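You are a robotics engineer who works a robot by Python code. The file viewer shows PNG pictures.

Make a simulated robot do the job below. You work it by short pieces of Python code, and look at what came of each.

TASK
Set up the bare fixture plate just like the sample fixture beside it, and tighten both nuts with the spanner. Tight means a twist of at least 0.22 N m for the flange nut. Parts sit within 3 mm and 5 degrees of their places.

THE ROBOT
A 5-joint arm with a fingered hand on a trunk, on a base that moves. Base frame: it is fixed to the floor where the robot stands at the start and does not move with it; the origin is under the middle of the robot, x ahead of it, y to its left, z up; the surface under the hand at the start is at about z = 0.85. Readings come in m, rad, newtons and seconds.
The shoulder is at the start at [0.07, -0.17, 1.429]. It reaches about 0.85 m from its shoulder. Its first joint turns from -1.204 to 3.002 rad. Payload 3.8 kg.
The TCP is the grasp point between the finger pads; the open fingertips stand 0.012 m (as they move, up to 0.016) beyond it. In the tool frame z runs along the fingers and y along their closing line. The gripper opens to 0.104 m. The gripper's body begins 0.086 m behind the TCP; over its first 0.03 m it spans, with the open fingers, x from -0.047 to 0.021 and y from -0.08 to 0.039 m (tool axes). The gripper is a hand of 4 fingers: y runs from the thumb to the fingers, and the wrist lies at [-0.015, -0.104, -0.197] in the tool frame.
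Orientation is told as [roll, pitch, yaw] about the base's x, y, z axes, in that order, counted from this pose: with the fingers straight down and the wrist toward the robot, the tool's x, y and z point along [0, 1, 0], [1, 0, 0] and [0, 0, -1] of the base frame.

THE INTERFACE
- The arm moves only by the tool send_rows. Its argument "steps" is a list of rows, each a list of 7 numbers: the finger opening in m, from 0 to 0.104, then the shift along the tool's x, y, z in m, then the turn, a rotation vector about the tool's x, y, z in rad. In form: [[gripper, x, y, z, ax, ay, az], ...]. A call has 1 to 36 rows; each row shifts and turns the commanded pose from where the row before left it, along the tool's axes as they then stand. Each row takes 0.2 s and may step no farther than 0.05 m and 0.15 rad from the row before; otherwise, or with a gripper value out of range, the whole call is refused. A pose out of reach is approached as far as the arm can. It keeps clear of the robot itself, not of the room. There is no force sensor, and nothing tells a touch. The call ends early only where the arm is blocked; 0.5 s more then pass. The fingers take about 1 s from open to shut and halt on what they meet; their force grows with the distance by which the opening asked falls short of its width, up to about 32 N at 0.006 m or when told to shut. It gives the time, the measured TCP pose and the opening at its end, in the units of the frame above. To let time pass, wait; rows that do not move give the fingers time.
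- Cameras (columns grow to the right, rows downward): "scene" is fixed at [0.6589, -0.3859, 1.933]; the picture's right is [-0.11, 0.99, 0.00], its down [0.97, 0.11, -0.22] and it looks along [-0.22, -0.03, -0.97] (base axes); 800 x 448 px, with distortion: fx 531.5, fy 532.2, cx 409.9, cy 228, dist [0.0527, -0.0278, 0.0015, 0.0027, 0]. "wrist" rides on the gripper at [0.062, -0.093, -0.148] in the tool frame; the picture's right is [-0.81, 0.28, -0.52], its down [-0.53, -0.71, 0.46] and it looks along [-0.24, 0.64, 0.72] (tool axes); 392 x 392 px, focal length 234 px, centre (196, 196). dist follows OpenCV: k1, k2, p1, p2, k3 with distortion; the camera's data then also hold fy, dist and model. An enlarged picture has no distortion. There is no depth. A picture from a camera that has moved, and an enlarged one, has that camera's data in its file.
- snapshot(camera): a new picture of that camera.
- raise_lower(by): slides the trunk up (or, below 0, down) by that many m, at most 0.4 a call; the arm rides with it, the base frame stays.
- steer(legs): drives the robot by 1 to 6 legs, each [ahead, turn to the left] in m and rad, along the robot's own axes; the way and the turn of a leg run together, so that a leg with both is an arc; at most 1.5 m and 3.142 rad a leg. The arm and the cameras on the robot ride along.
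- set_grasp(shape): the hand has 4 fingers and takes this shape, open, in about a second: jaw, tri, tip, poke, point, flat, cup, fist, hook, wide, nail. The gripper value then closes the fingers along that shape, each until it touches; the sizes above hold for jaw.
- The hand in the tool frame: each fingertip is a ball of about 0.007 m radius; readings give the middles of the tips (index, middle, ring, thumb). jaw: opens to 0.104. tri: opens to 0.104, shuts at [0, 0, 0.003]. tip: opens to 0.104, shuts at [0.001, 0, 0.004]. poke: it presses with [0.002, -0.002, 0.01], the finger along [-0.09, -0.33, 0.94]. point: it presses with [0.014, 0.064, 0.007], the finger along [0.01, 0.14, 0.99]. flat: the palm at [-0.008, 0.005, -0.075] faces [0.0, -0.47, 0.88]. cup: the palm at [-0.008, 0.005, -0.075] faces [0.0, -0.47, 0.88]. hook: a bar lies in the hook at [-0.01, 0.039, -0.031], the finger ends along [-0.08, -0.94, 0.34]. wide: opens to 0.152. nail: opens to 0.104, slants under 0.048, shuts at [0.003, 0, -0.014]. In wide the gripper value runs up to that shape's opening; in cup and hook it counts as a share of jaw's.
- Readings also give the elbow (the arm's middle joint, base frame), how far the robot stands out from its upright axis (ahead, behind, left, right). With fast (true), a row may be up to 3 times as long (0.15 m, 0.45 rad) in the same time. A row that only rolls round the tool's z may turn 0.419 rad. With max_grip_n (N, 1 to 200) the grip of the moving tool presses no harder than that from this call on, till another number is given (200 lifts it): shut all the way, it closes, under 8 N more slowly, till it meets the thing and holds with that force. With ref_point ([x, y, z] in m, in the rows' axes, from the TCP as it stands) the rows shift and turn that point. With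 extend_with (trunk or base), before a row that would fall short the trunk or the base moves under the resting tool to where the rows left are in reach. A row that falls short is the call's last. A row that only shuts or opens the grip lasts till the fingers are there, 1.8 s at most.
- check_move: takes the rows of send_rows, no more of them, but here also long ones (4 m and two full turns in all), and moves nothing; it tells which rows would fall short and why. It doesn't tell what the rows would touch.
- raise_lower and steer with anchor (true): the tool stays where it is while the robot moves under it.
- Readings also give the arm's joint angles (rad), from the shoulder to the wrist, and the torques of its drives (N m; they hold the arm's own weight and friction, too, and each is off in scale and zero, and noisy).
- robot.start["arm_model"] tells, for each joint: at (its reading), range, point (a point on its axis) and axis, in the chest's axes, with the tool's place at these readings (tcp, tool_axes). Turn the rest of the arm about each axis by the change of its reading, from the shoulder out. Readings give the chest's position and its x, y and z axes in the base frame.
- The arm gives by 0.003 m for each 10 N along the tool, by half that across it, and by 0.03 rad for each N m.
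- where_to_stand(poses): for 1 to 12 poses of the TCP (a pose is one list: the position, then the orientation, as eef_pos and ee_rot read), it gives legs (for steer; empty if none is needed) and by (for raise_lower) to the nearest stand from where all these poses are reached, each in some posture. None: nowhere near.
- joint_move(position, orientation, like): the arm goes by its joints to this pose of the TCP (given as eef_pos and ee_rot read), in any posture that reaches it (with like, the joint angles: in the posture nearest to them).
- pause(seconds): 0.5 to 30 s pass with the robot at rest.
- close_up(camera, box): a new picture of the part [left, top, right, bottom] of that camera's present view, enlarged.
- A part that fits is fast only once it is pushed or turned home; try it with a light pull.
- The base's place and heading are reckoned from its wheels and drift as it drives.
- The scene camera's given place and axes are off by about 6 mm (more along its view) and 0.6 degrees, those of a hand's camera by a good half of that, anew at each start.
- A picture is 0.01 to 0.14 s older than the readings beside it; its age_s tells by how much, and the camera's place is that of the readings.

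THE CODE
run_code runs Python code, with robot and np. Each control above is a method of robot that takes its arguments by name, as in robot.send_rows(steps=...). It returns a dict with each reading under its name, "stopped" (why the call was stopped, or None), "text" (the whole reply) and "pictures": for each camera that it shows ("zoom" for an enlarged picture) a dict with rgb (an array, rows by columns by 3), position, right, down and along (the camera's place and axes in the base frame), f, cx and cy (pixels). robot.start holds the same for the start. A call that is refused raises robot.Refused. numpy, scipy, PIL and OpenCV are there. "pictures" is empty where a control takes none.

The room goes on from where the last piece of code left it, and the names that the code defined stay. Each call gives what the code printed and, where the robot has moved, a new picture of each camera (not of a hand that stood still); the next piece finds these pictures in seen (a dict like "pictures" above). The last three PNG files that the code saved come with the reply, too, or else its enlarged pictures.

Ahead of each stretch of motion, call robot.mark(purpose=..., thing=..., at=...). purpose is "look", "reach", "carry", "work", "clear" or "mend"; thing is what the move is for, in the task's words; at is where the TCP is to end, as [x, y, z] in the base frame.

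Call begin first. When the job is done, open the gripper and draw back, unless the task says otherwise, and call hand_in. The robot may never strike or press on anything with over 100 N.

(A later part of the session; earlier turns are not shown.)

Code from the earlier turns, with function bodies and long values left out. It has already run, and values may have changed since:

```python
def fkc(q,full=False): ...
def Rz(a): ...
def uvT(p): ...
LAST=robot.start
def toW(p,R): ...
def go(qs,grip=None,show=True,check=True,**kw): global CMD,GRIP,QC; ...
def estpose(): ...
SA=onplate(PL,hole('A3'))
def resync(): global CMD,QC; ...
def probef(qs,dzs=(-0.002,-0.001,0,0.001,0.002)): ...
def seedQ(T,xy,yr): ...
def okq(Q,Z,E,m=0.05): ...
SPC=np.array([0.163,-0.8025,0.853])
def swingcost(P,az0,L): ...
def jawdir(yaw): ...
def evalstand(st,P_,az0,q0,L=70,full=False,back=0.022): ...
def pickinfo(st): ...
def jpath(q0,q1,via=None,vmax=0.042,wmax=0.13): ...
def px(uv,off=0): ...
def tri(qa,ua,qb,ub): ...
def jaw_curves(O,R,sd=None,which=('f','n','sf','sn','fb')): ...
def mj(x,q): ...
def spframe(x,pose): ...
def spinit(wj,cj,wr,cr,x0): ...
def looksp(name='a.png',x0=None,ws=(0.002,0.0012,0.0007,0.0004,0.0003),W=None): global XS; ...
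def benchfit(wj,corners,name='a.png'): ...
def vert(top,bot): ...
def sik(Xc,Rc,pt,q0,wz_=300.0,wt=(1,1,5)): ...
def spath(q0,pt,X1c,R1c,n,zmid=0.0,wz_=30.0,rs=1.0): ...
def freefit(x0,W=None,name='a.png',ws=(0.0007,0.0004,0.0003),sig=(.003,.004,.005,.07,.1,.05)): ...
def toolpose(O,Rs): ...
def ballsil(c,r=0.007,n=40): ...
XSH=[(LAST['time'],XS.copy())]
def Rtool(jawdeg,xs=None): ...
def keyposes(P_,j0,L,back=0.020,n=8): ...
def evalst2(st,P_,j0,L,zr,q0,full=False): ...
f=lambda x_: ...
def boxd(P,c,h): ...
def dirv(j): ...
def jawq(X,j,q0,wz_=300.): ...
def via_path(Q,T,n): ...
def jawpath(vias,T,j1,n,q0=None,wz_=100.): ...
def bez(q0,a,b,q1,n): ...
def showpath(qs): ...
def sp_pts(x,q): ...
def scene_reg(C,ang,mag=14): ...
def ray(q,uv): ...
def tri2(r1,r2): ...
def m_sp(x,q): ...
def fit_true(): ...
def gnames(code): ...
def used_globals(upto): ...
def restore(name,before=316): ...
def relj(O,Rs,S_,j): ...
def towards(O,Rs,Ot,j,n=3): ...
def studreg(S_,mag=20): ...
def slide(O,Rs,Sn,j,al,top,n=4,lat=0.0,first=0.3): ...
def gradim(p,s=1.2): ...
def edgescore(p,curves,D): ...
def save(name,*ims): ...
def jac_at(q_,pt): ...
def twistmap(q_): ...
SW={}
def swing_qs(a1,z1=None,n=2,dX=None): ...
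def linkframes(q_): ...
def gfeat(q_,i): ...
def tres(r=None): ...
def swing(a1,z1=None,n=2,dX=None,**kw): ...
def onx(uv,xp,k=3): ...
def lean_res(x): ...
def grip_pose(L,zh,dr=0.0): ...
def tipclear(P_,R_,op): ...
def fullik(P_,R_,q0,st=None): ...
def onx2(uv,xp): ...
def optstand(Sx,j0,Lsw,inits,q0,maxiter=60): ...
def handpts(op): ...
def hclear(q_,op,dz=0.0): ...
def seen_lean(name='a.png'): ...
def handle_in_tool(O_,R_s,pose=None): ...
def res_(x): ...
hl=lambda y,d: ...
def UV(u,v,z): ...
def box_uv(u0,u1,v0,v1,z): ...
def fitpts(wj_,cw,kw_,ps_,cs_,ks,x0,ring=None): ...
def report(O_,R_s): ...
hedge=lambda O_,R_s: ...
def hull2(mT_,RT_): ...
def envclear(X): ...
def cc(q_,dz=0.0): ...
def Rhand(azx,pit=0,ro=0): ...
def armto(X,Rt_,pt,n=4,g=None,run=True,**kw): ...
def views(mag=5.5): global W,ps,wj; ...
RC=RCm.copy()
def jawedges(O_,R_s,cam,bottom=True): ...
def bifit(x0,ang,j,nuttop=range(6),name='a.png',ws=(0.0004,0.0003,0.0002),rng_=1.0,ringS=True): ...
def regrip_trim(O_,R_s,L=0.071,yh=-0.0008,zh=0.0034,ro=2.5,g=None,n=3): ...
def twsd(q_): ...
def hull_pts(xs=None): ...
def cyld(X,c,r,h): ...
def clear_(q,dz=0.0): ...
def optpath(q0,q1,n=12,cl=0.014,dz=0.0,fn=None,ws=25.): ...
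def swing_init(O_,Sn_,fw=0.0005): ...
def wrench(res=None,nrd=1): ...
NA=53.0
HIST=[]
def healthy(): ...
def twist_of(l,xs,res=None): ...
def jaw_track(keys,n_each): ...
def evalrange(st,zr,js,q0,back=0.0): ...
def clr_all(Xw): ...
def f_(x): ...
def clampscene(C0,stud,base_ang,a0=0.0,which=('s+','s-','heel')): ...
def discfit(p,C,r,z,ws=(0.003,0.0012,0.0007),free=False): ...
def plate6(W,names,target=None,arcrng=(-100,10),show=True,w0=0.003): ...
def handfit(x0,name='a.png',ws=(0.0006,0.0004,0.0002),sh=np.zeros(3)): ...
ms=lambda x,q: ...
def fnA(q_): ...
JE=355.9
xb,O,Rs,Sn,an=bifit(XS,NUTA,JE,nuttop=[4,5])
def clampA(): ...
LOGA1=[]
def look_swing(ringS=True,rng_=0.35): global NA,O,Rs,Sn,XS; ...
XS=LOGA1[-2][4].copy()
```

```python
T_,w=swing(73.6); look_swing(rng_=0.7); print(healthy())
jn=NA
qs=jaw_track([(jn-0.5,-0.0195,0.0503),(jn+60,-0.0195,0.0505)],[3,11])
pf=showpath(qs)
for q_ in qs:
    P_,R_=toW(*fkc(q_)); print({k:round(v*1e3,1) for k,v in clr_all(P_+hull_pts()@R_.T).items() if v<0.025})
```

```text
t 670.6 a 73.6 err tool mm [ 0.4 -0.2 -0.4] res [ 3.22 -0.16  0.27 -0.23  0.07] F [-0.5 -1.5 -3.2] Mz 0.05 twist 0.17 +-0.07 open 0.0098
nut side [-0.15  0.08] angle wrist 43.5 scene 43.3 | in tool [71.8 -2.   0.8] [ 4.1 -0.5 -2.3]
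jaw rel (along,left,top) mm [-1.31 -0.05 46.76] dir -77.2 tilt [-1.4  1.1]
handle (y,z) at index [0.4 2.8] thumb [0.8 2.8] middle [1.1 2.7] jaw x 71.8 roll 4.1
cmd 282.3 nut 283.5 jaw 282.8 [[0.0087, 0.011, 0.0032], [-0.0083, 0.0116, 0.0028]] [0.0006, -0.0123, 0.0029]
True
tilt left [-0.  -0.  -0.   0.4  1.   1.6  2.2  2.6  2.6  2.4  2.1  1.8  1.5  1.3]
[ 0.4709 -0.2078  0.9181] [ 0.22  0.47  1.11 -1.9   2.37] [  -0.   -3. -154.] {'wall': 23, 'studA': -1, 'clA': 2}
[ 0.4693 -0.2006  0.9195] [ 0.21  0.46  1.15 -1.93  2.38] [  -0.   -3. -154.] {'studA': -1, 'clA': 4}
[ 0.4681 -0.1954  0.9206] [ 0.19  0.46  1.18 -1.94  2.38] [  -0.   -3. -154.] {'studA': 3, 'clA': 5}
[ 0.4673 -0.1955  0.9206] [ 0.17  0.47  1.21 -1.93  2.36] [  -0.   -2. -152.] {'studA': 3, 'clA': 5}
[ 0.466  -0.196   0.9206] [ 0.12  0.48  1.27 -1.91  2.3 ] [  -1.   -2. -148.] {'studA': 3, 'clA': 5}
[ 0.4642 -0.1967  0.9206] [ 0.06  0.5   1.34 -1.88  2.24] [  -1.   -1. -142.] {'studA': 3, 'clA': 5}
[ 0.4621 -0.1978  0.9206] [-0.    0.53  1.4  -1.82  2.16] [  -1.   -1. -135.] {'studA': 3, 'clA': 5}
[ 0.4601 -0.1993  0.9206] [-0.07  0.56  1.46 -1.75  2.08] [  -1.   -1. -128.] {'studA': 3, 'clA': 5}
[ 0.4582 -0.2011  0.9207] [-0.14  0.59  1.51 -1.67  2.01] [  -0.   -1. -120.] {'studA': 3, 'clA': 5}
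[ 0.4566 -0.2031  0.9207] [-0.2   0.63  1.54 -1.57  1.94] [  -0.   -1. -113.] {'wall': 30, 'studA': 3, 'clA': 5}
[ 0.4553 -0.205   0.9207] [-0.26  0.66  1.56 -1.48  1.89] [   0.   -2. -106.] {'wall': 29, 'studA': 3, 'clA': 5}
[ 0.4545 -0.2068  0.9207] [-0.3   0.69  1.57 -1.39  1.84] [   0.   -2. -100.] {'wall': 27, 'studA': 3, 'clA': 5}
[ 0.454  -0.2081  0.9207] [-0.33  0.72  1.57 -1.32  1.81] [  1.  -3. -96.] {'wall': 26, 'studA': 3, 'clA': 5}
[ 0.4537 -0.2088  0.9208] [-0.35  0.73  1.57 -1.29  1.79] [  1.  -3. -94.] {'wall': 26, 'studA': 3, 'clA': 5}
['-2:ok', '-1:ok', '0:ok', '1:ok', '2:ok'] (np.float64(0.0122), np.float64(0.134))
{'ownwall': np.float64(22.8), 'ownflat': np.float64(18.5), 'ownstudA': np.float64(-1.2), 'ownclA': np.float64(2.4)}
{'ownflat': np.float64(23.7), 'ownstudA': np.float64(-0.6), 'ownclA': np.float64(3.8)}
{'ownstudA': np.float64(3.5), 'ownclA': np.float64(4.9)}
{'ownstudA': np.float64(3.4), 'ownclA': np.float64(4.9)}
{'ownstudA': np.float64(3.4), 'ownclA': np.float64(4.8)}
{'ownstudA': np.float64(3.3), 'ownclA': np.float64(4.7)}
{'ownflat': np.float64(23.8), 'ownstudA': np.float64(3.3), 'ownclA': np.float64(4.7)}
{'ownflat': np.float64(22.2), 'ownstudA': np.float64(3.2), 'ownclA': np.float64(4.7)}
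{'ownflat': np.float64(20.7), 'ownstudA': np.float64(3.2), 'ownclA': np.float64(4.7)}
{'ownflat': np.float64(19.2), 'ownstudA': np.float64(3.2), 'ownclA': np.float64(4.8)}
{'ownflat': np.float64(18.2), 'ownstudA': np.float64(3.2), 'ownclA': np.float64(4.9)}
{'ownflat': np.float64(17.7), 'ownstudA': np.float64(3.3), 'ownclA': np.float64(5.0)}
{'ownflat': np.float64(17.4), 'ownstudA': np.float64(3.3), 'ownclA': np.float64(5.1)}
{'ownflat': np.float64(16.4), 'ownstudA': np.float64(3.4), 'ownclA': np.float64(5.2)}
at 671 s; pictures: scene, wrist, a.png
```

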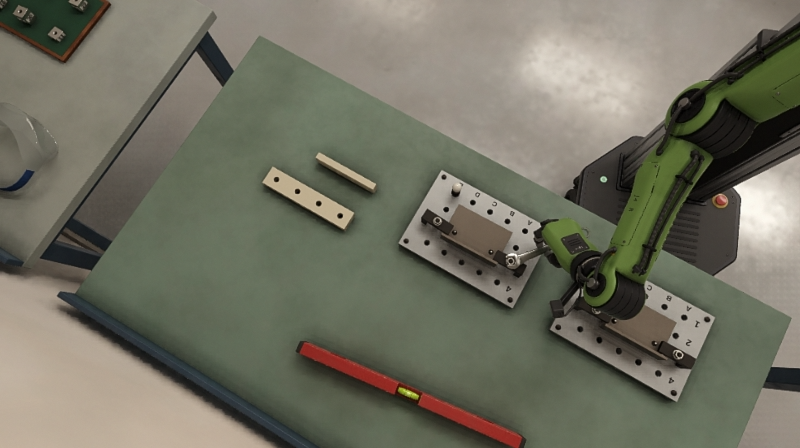

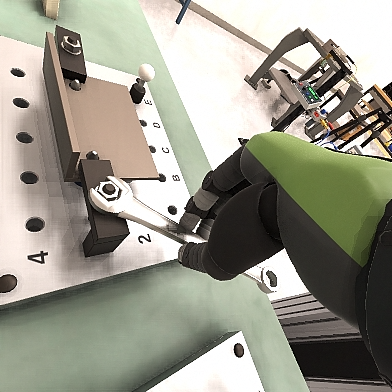

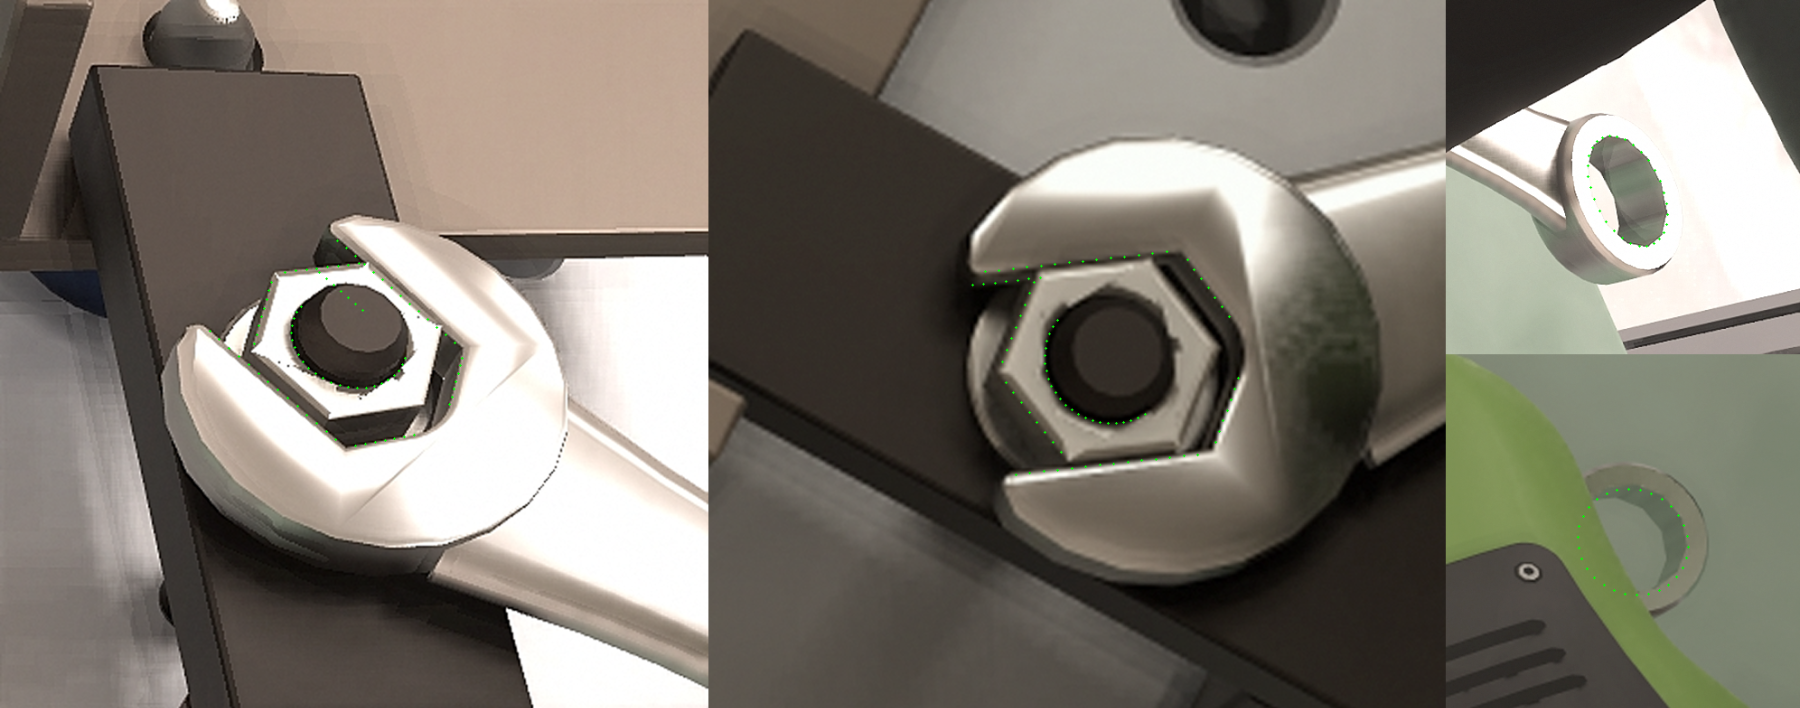

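```python
r=go(qs); resync(); NUTA=jn%60; JE=jn+60
print(tres().round(2),LAST['opening'],NUTA,JE)
xb,O,Rs,Sn,an=bifit(XS,NUTA,JE)
```

```text
t 673.7 stop None pos [ 0.3832 -0.2057  0.9218] rpy [  0.46  -2.75 -93.78] open 0.0096 err mm [1.2 0.3 0.9] deg [0.03 0.16 0.07] tq [ 2.78 10.06  3.29 -0.16  0.1 ]
[ 1.86  0.02 -0.14 -0.08  0.03] 0.0096 43.481370896133114 343.4813708961331
nut side [-0.04 -0.09] angle wrist 43.1 scene 43.4 | in tool [71.5  0.9 -0.5] [ 4.5 -1.5 -0. ]
jaw rel (along,left,top) mm [-17.64  -2.96  52.49] dir -18.7 tilt [-1.5  1.4]
handle (y,z) at index [0.8 0.4] thumb [0.8 0.1] middle [ 0.8 -0.1] jaw x 71.4 roll 4.5
at 674 s; pictures: scene, wrist, a.png
```

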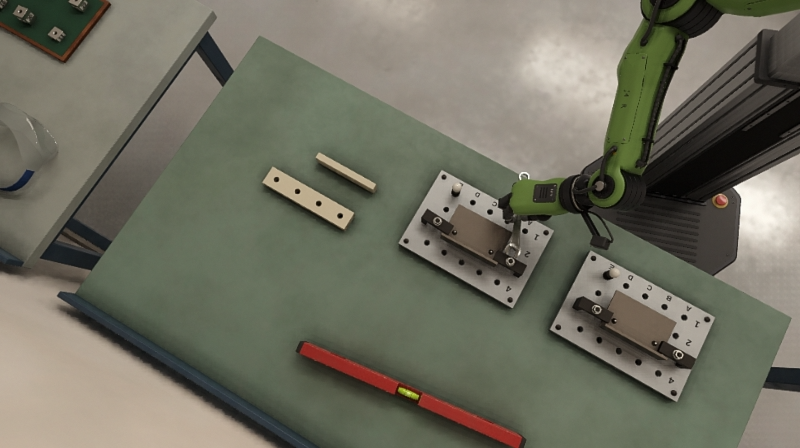

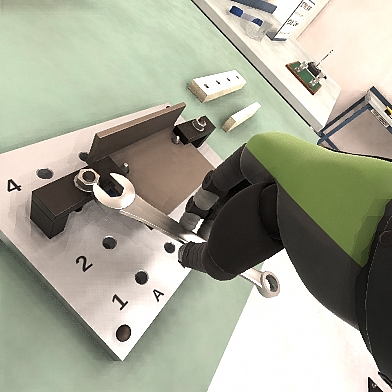

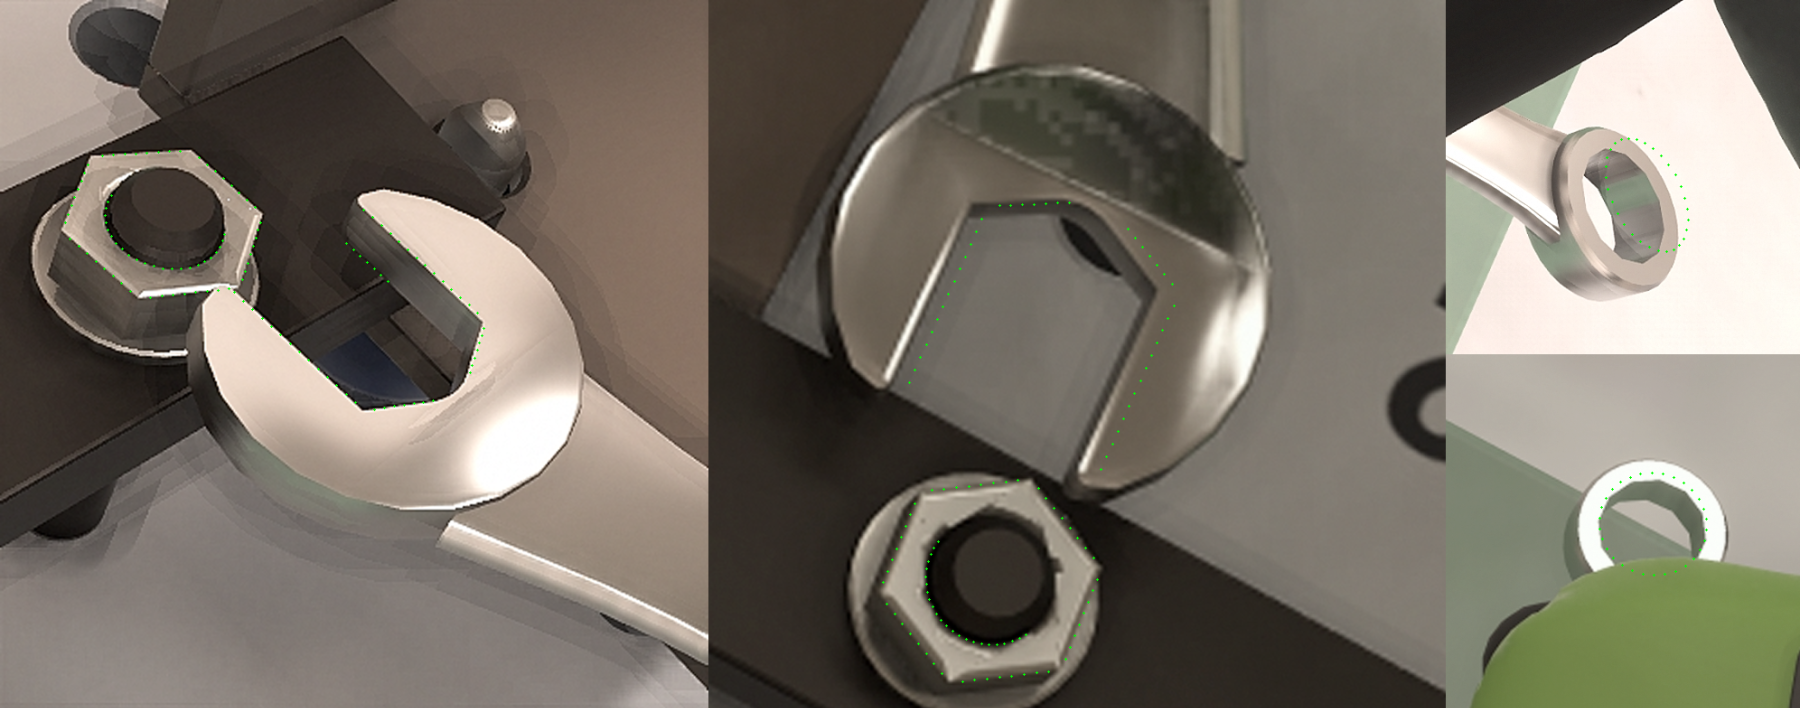

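```python
x0=np.r_[0.0718,0.0026,0.0013,np.radians([3.5,-1.0,1.8])]
xb,O,Rs,Sn,an=bifit(x0,NUTA,JE)
```

```text
nut side [-0.05 -0.08] angle wrist 43.0 scene 43.4 | in tool [71.8  2.5  2.2] [ 3.1 -1.1  0.9]
jaw rel (along,left,top) mm [-16.95  -4.61  49.87] dir -19.7 tilt [-0.7  0.2]
handle (y,z) at index [1.5 3.6] thumb [1.3 3.4] middle [1.2 3.2] jaw x 71.7 roll 3.2
at 674 s; pictures: a.png
```

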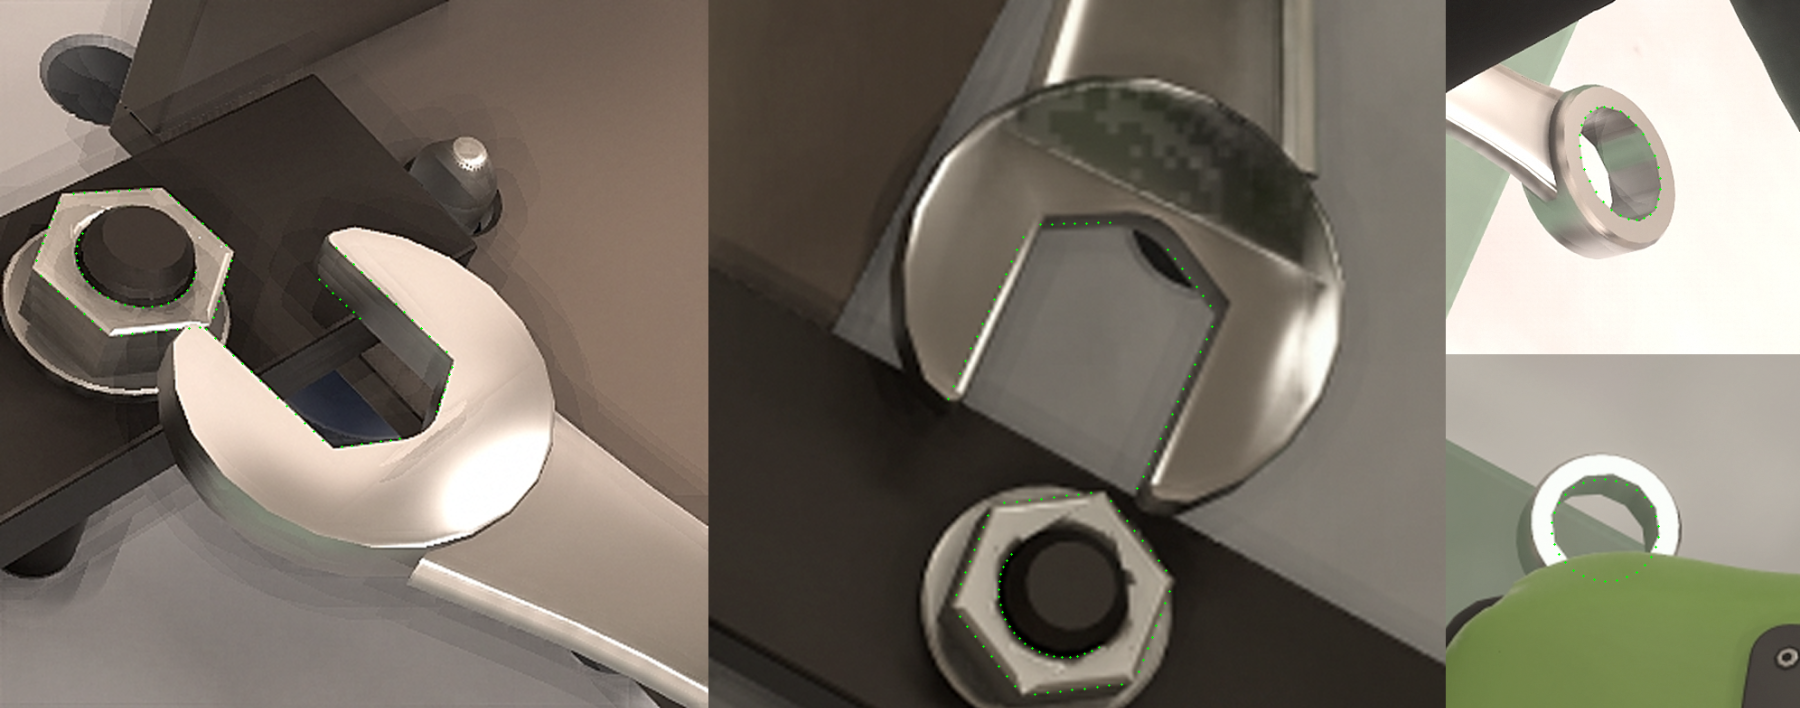

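```python
x0=np.r_[0.0718,0.0019,0.0012,np.radians([3.2,-0.6,0.7])]
xb,O,Rs,Sn,an=bifit(x0,NUTA,JE,rng_=0.25)
```

```text
nut side [-0.05 -0.08] angle wrist 43.1 scene 43.4 | in tool [71.6  2.   1.3] [ 3.4 -0.7  0.6]
jaw rel (along,left,top) mm [-17.21  -4.05  50.74] dir -19.4 tilt [-0.4  0.6]
handle (y,z) at index [1.2 3.1] thumb [1.1 2.9] middle [0.9 2.8] jaw x 71.6 roll 3.5
at 674 s; pictures: a.png
```

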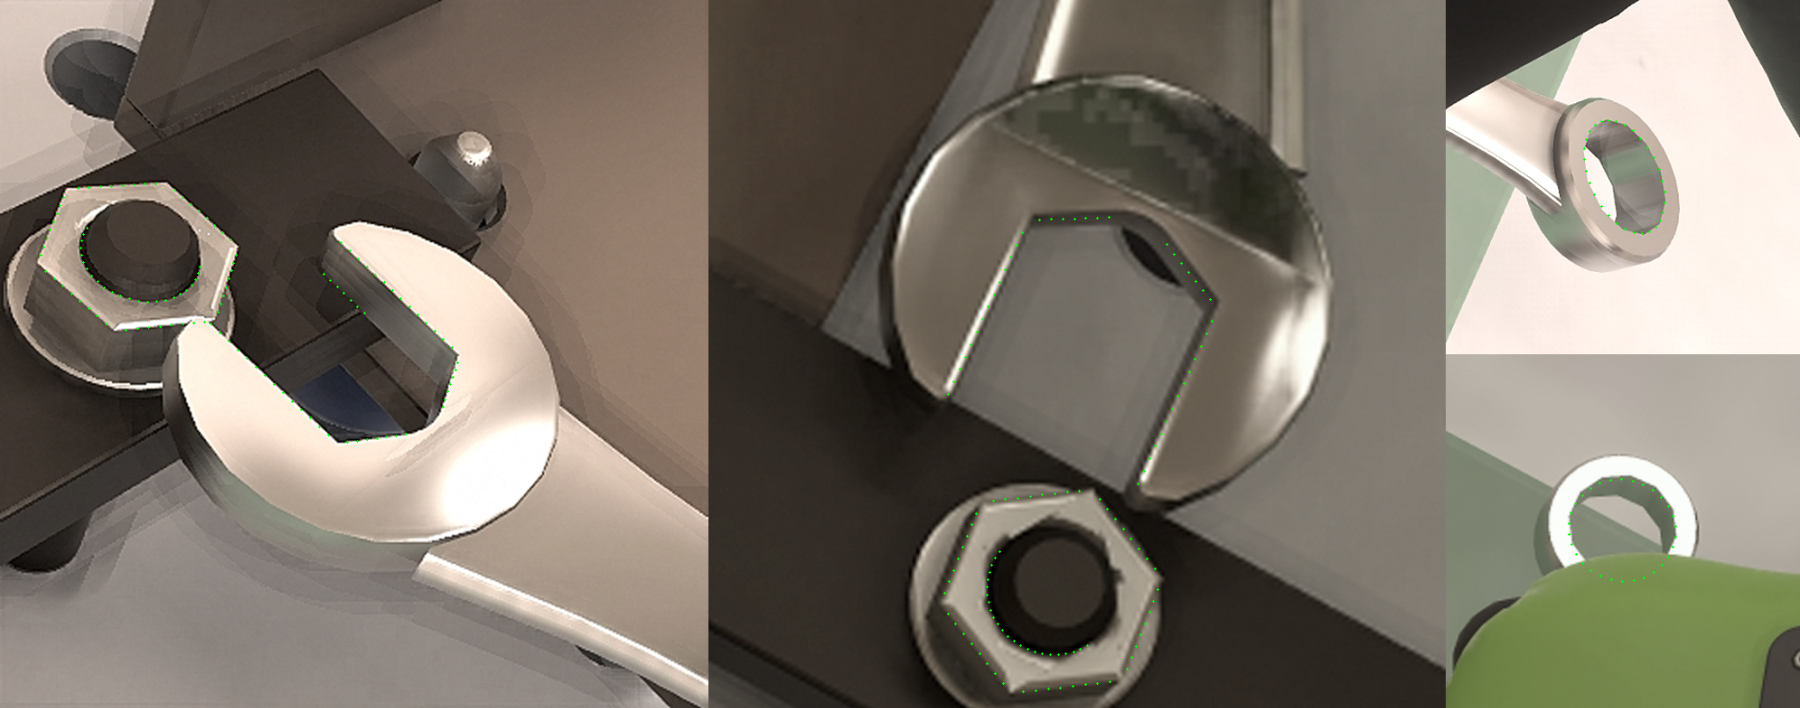

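```python
XS=xb.copy(); JE=343.2; NUTA=43.2
qs=slide(O,Rs,Sn,JE,-0.0125,0.0495,n=3,first=0.25); print(probef(qs))
r=go(qs); resync()
print(tres().round(2), LAST['opening'])
xb,O,Rs,Sn,an=bifit(XS,NUTA,JE)
```

```text
slide mm [ 4.69  4.14 -1.24] left [ 0.9 -0.1 -0. ]
['-2:ok', '-1:ok', '0:ok', '1:ok', '2:ok']
t 674.6 stop None pos [ 0.3887 -0.2068  0.9195] rpy [  1.03  -2.58 -91.43] open 0.0097 err mm [ 0.7 -0.4  0.1] deg [-0.09 -0.3  -0.19] tq [ 2.69 10.16  3.71 -0.18  0.05]
[ 1.77  0.08  0.29 -0.12 -0.02] 0.0097
nut side [-0.15  0.01] angle wrist 42.7 scene 43.5 | in tool [71.5  2.1  1.4] [ 3.9 -0.7  0.6]
jaw rel (along,left,top) mm [-12.72   0.06  49.82] dir -17.0 tilt [-0.   1.4]
handle (y,z) at index [1.2 3.2] thumb [1.1 3. ] middle [1.  2.9] jaw x 71.5 roll 3.9
at 675 s; pictures: scene, wrist, a.png
```

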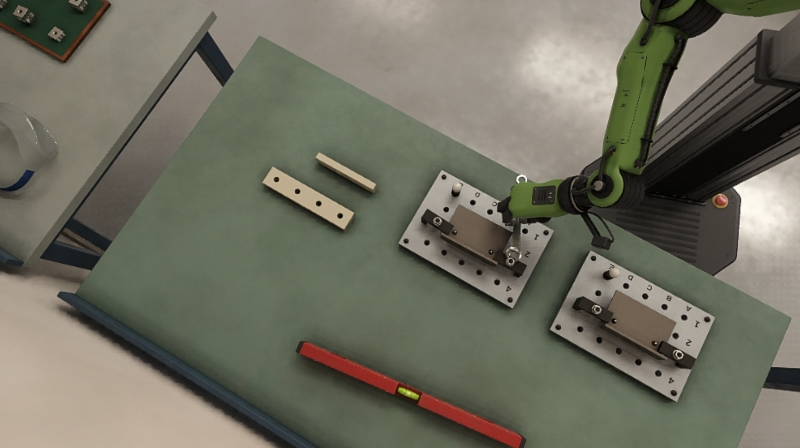

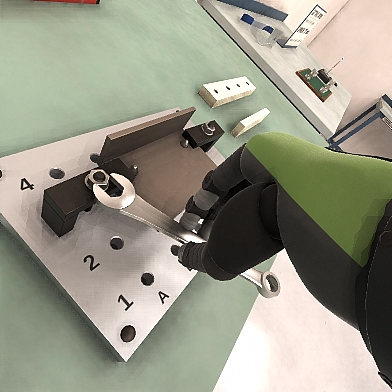

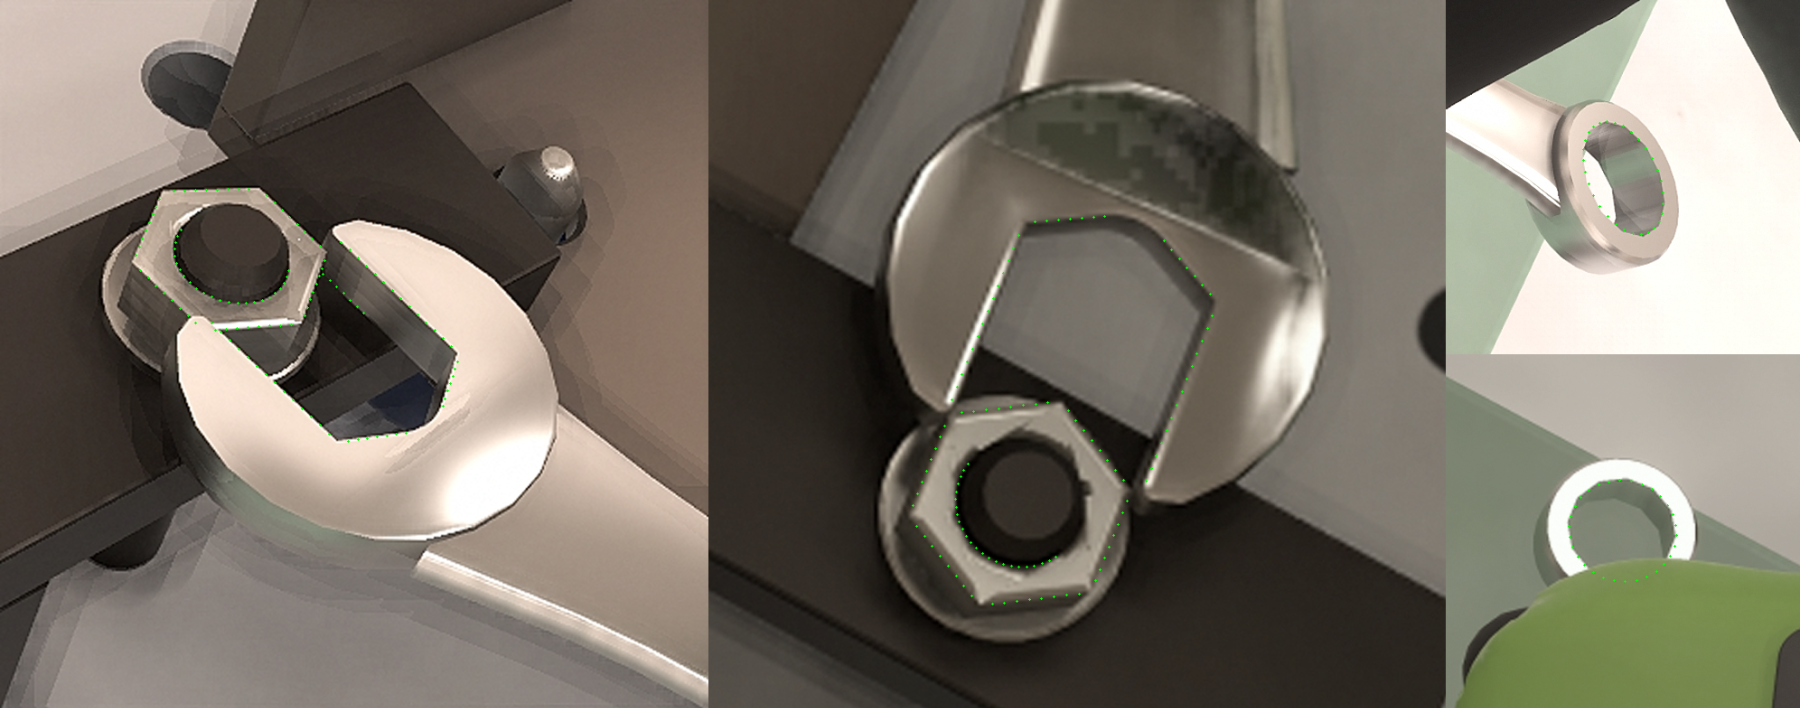

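```python
XS=xb.copy()
qs=slide(O,Rs,Sn,JE,-0.0013,0.0480,n=4,first=0.5); print(probef(qs))
r=go(qs); resync()
print(tres().round(2), LAST['opening'])
xb,O,Rs,Sn,an=bifit(XS,NUTA,JE,nuttop=[4,5],rng_=0.5)
```

```text
slide mm [11.42 -0.06 -1.82] left [ 1.6 -0.1 -0. ]
['-2:ok', '-1:ok', '0:ok', '1:ok', '2:ok']
t 675.7 stop None pos [ 0.3991 -0.2104  0.9174] rpy [  0.34  -2.35 -90.75] open 0.0097 err mm [ 0.4 -0.2 -0.7] deg [-0.04 -0.1   0.24] tq [ 3.   11.04  3.42 -0.12  0.06]
[ 1.8   0.81 -0.07 -0.09 -0.01] 0.0097
nut side [ 0.01 -0.06] angle wrist 43.4 scene 43.3 | in tool [71.6  1.9  1.3] [ 3.6 -0.9  0.7]
jaw rel (along,left,top) mm [-1.67  0.05 47.8 ] dir -16.5 tilt [-0.8  1. ]
handle (y,z) at index [1.  2.9] thumb [0.9 2.7] middle [0.7 2.6] jaw x 71.6 roll 3.6
at 676 s; pictures: scene, wrist, a.png
```

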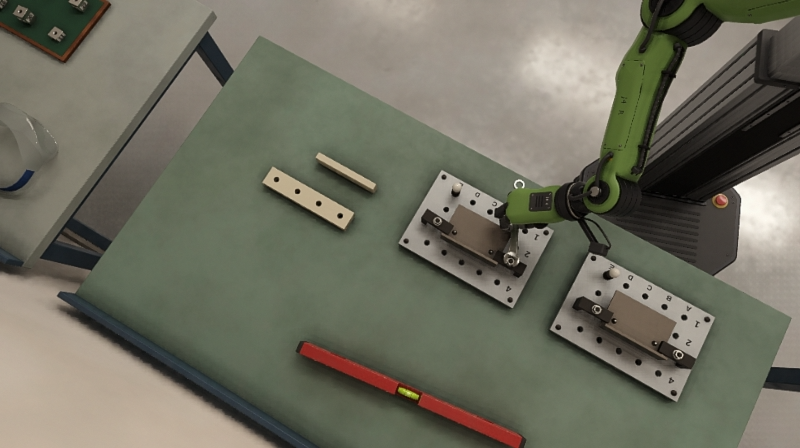

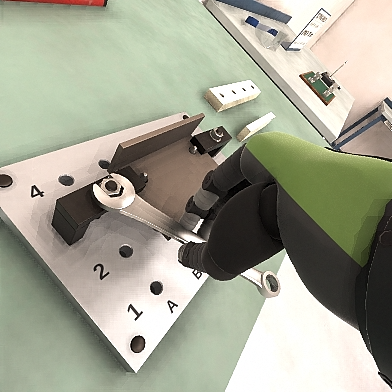

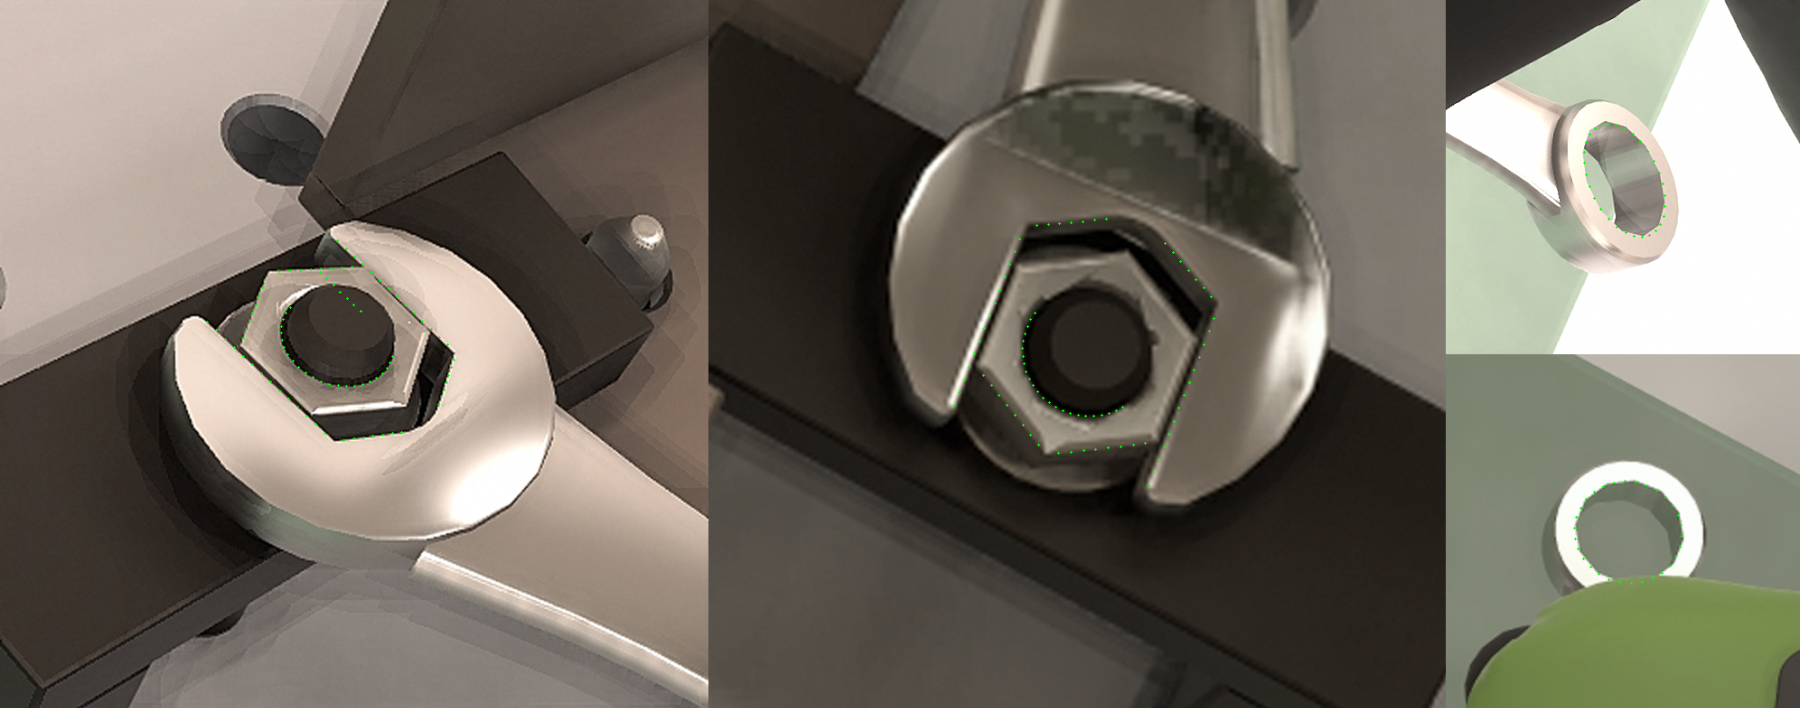

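```python
XS=xb.copy(); swing_init(O,Sn,fw=0.0005); LOGA2=[]
for a_,n_ in ((7.5,2),(18.5,3),(29.5,3),(40.5,3)):
    T_,w=swing(a_,n=n_); look_swing(rng_=0.5); c_=clampA(); LOGA2.append((a_,tres(),T_,NA,XS.copy(),c_))
    if not healthy() or LAST['opening']<0.0062 or c_<-2.5: print('CHECK'); break
```

```text
t 676.6 a 7.5 err tool mm [ 0.6 -0.6  0.5] res [ 2.11 -0.57  1.21  0.18 -0.02] F [ 0.9 -2.4 -2. ] Mz -0.01 twist 0.17 +-0.08 open 0.0096
nut side [-0.21 -0.01] angle wrist 40.4 scene 40.3 | in tool [71.4  1.1  1. ] [ 2.4 -0.5 -0.2]
jaw rel (along,left,top) mm [-1.47 -0.08 47.59] dir -23.3 tilt [-0.4  0.8]
handle (y,z) at index [1.3 3. ] thumb [1.3 2.9] middle [1.4 2.8] jaw x 71.4 roll 2.4
cmd 335.7 nut 340.4 jaw 336.7 [[0.0086, 0.012, 0.0028], [-0.0094, 0.0118, 0.0036]] [-0.0011, -0.0112, 0.0019]
clamp A3 [0.05 0.81] turn 0.49
t 677.6 a 18.5 err tool mm [ 0.9  0.3 -0.9] res [ 2.81 -0.98  0.67  0.19  0.03] F [ 1.1 -2.2 -1.2] Mz 0.02 twist 0.18 +-0.08 open 0.0071
nut side [-0.04  0.02] angle wrist 29.0 scene 29.0 | in tool [71.4  1.   0.7] [ 1.8  0.2 -0.3]
jaw rel (along,left,top) mm [-1.5  -0.07 47.54] dir -34.4 tilt [-0.3  1. ]
handle (y,z) at index [1.3 3.4] thumb [1.3 3.4] middle [1.4 3.5] jaw x 71.4 roll 1.8
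cmd 324.7 nut 329.0 jaw 325.6 [[0.0086, 0.012, 0.0028], [-0.0094, 0.0118, 0.0036]] [-0.0009, -0.0114, 0.0023]
clamp A3 [0.03 0.83] turn 0.52
t 678.5 a 29.5 err tool mm [ 0.7 -0.3 -1.1] res [ 3.23 -1.14  0.95  0.36  0.  ] F [ 1.2 -3.4 -1.3] Mz 0.01 twist 0.26 +-0.08 open 0.0071
nut side [-0.1   0.08] angle wrist 18.2 scene 18.1 | in tool [71.4  1.7  1. ] [ 1.1 -0.   0.1]
jaw rel (along,left,top) mm [-1.48 -0.07 47.49] dir -45.5 tilt [-0.3  0.9]
handle (y,z) at index [1.5 3.5] thumb [1.5 3.5] middle [1.5 3.5] jaw x 71.4 roll 1.1
cmd 313.7 nut 318.2 jaw 314.5 [[0.0086, 0.012, 0.0028], [-0.0094, 0.0118, 0.0036]] [-0.0009, -0.0114, 0.0023]
clamp A3 [0.03 0.84] turn 0.50
t 679.6 a 40.5 err tool mm [1.8 1.9 0.9] res [ 3.9  -1.93  1.46  0.28 -0.03] F [-0.2 -5.4 -2.5] Mz 0.02 twist 0.42 +-0.08 open 0.0071
nut side [-0.06  0.16] angle wrist 7.6 scene 7.5 | in tool [71.7  0.9  1.4] [ 1.4 -0.3 -0.6]
jaw rel (along,left,top) mm [-1.43 -0.08 47.51] dir -55.9 tilt [-0.9  0.9]
handle (y,z) at index [1.5 3.6] thumb [1.6 3.5] middle [1.7 3.5] jaw x 71.7 roll 1.4
cmd 302.7 nut 307.6 jaw 304.1 [[0.0086, 0.012, 0.0028], [-0.0094, 0.0118, 0.0036]] [-0.0009, -0.0114, 0.0023]
clamp A3 [0.06 0.86] turn 0.43
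at 680 s; pictures: scene, wrist, a.png
```

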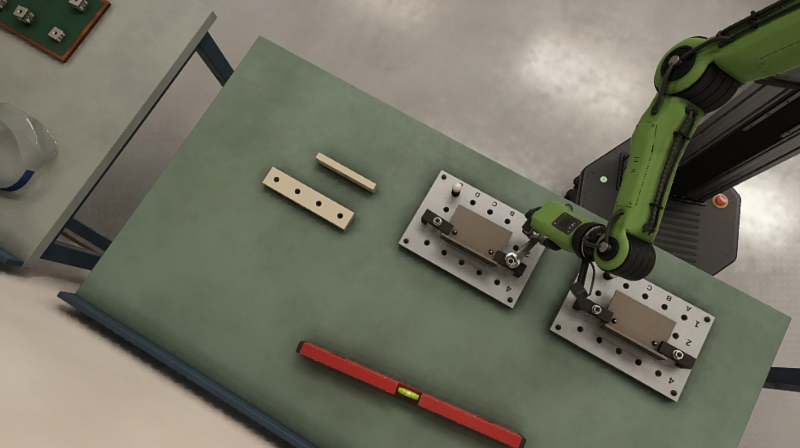

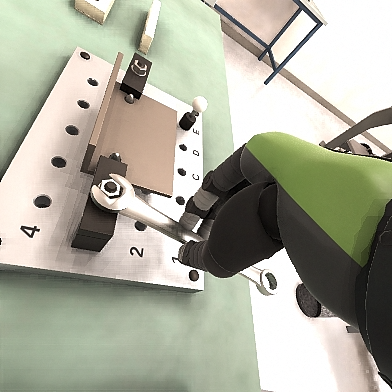

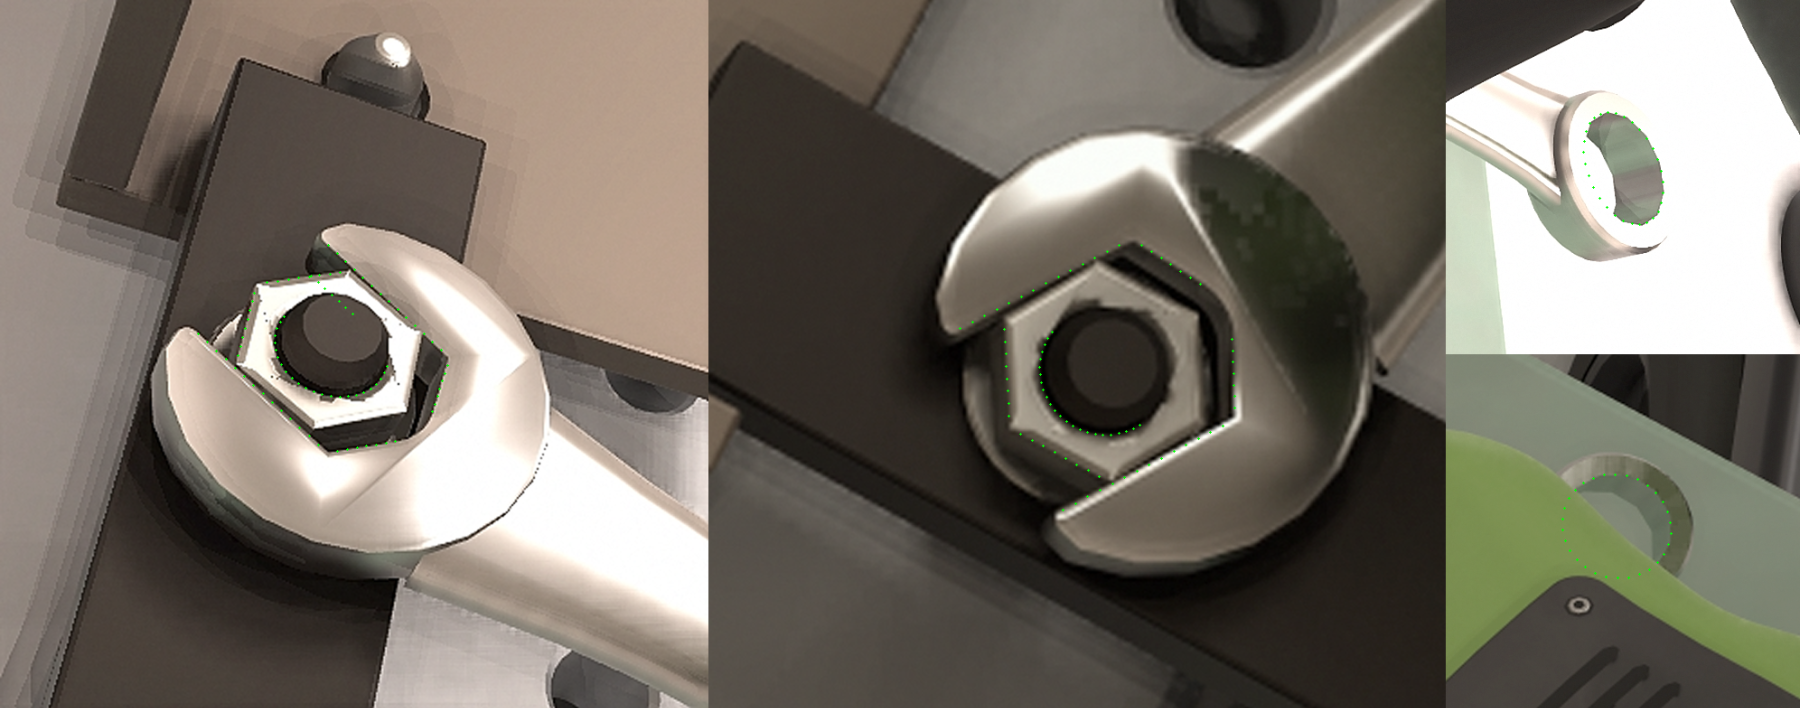

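```python
for a_,n_ in ((50,2),(58.5,2),(66,2)):
    T_,w=swing(a_,n=n_); look_swing(rng_=0.5); c_=clampA(); LOGA2.append((a_,tres(),T_,NA,XS.copy(),c_))
    if not healthy() or LAST['opening']<0.0062 or c_<-2.5: print('CHECK'); break
```

```text
t 680.3 a 50 err tool mm [ 0.2  0.2 -0.3] res [ 4.61 -2.17  1.05  0.39 -0.04] F [-0.3 -5.6 -2. ] Mz 0.03 twist 0.44 +-0.07 open 0.0072
nut side [-0.04  0.09] angle wrist 58.1 scene 57.8 | in tool [71.8  1.8  1.3] [ 2.  -0.2 -0.1]
jaw rel (along,left,top) mm [-1.45 -0.06 47.48] dir -65.6 tilt [-1.1  1.1]
handle (y,z) at index [1.8 3.7] thumb [1.9 3.6] middle [1.9 3.6] jaw x 71.8 roll 2.0
cmd 293.2 nut 298.1 jaw 294.4 [[0.0086, 0.012, 0.0028], [-0.009, 0.0127, 0.004]] [-0.0002, -0.0111, 0.0027]
clamp A3 [0.06 0.84] turn 0.46
t 681.1 a 58.5 err tool mm [-0.4  3.   0.7] res [ 4.89 -2.47  1.55  0.33 -0.05] F [-1.4 -6.4 -3. ] Mz 0.04 twist 0.50 +-0.07 open 0.0089
nut side [0.01 0.1 ] angle wrist 50.6 scene 50.5 | in tool [71.9  0.4  1. ] [ 3.6 -0.2 -1.5]
jaw rel (along,left,top) mm [-1.5  -0.1  47.41] dir -73.0 tilt [-1.   1.7]
handle (y,z) at index [1.8 3.4] thumb [2.1 3.4] middle [2.3 3.4] jaw x 71.9 roll 3.6
cmd 284.7 nut 290.6 jaw 287.0 [[0.008, 0.012, 0.0037], [-0.0075, 0.0133, 0.0035]] [0.0001, -0.0096, 0.0034]
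clamp A3 [0.06 0.88] turn 0.43
t 682.1 a 66 err tool mm [ 1.5  1.8 -0.4] res [ 5.44 -2.11  1.12  0.59 -0.09] F [-0.8 -6.3 -2.2] Mz 0.01 twist 0.47 +-0.07 open 0.0091
nut side [-0.02  0.07] angle wrist 43.8 scene 43.8 | in tool [71.6 -0.4  0.8] [ 4.2 -0.1 -2.2]
jaw rel (along,left,top) mm [-1.56 -0.08 47.42] dir -79.9 tilt [-0.3  1.6]
handle (y,z) at index [1.8 3.2] thumb [2.2 3.2] middle [2.6 3.2] jaw x 71.6 roll 4.2
cmd 277.2 nut 283.8 jaw 280.1 [[0.008, 0.012, 0.0037], [-0.0075, 0.0133, 0.0035]] [-0.0009, -0.0102, 0.0022]
clamp A3 [0.04 0.98] turn 0.14
at 682 s; pictures: scene, wrist, a.png
```

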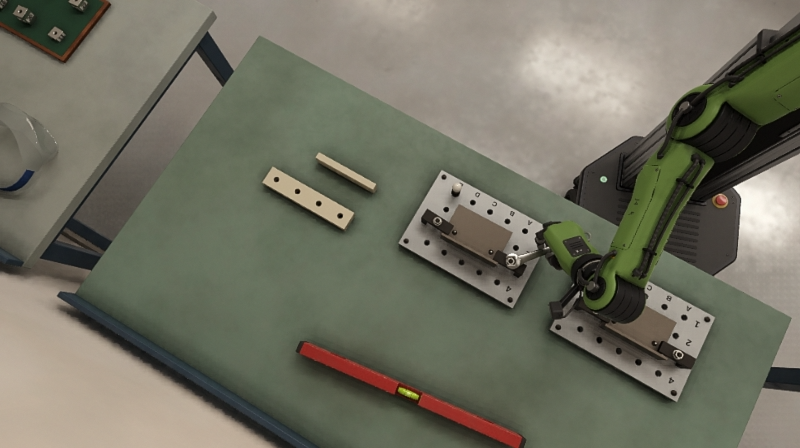

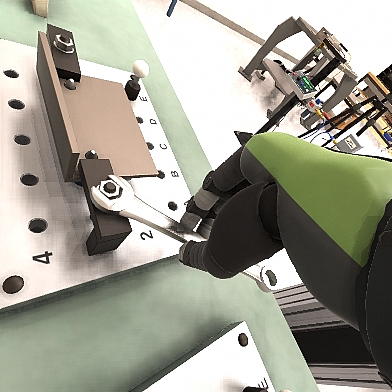

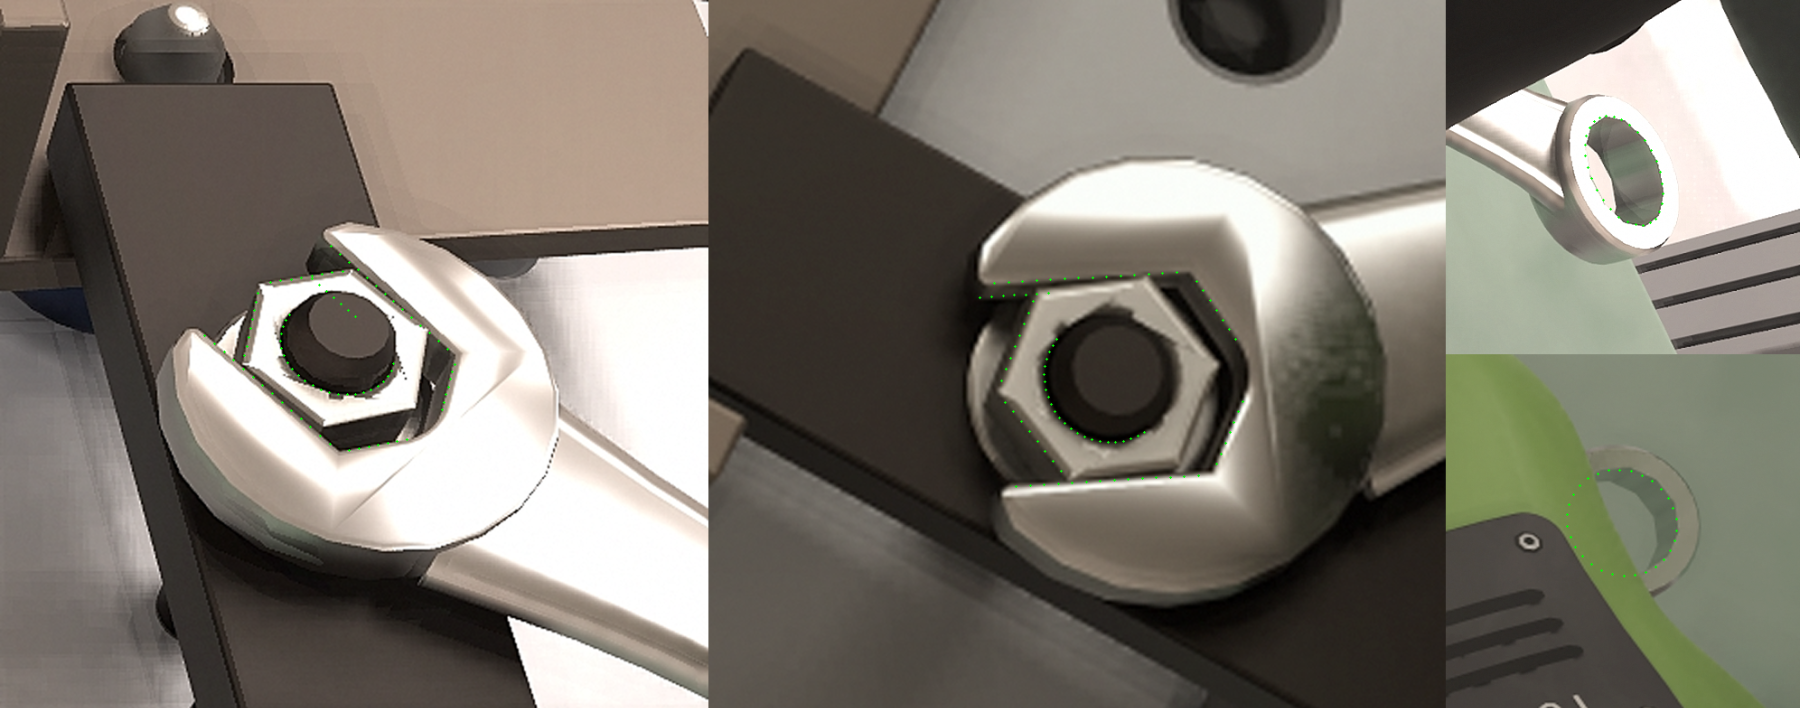

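```python
Rw=Rtool(284); Pw=SA+Rz(np.radians(284))@[-0.024,0,0.064]-Rw@XS[:3]
robot.mark(purpose='clear',thing='spanner off nut A3',at=[float(a) for a in Pw.round(3)])
T_,w=swing(59.8); x0=XS.copy(); XS[1]+=0.0012; XS[5]+=np.radians(1.8); look_swing(rng_=0.8); print(healthy())
print('SPC',SPC,uvT(SPC),'RC',RC)
```

```text
t 683.0 a 59.8 err tool mm [-0.2 -1.2 -0.6] res [ 3.16  0.62 -0.19 -0.05  0.01] F [ 0.5 -0.8 -2.3] Mz 0.00 twist 0.07 +-0.07 open 0.0089
nut side [-0.1   0.02] angle wrist 45.4 scene 44.9 | in tool [71.7  2.7  2. ] [ 4.  -1.3  1.5]
jaw rel (along,left,top) mm [-2.06  0.01 47.18] dir -77.4 tilt [-2.  2.]
handle (y,z) at index [1. 3.] thumb [0.7 2.8] middle [0.5 2.6] jaw x 71.7 roll 4.0
cmd 283.4 nut 285.4 jaw 282.6 [[0.008, 0.012, 0.0037], [-0.008, 0.0123, 0.0024]] [-0.0004, -0.0112, 0.0026]
True
SPC [ 0.163  -0.8025  0.853 ] [-0.6702  0.1411] RC [-0.1461 -0.0392  0.0018]
at 683 s; pictures: scene, wrist, a.png
```

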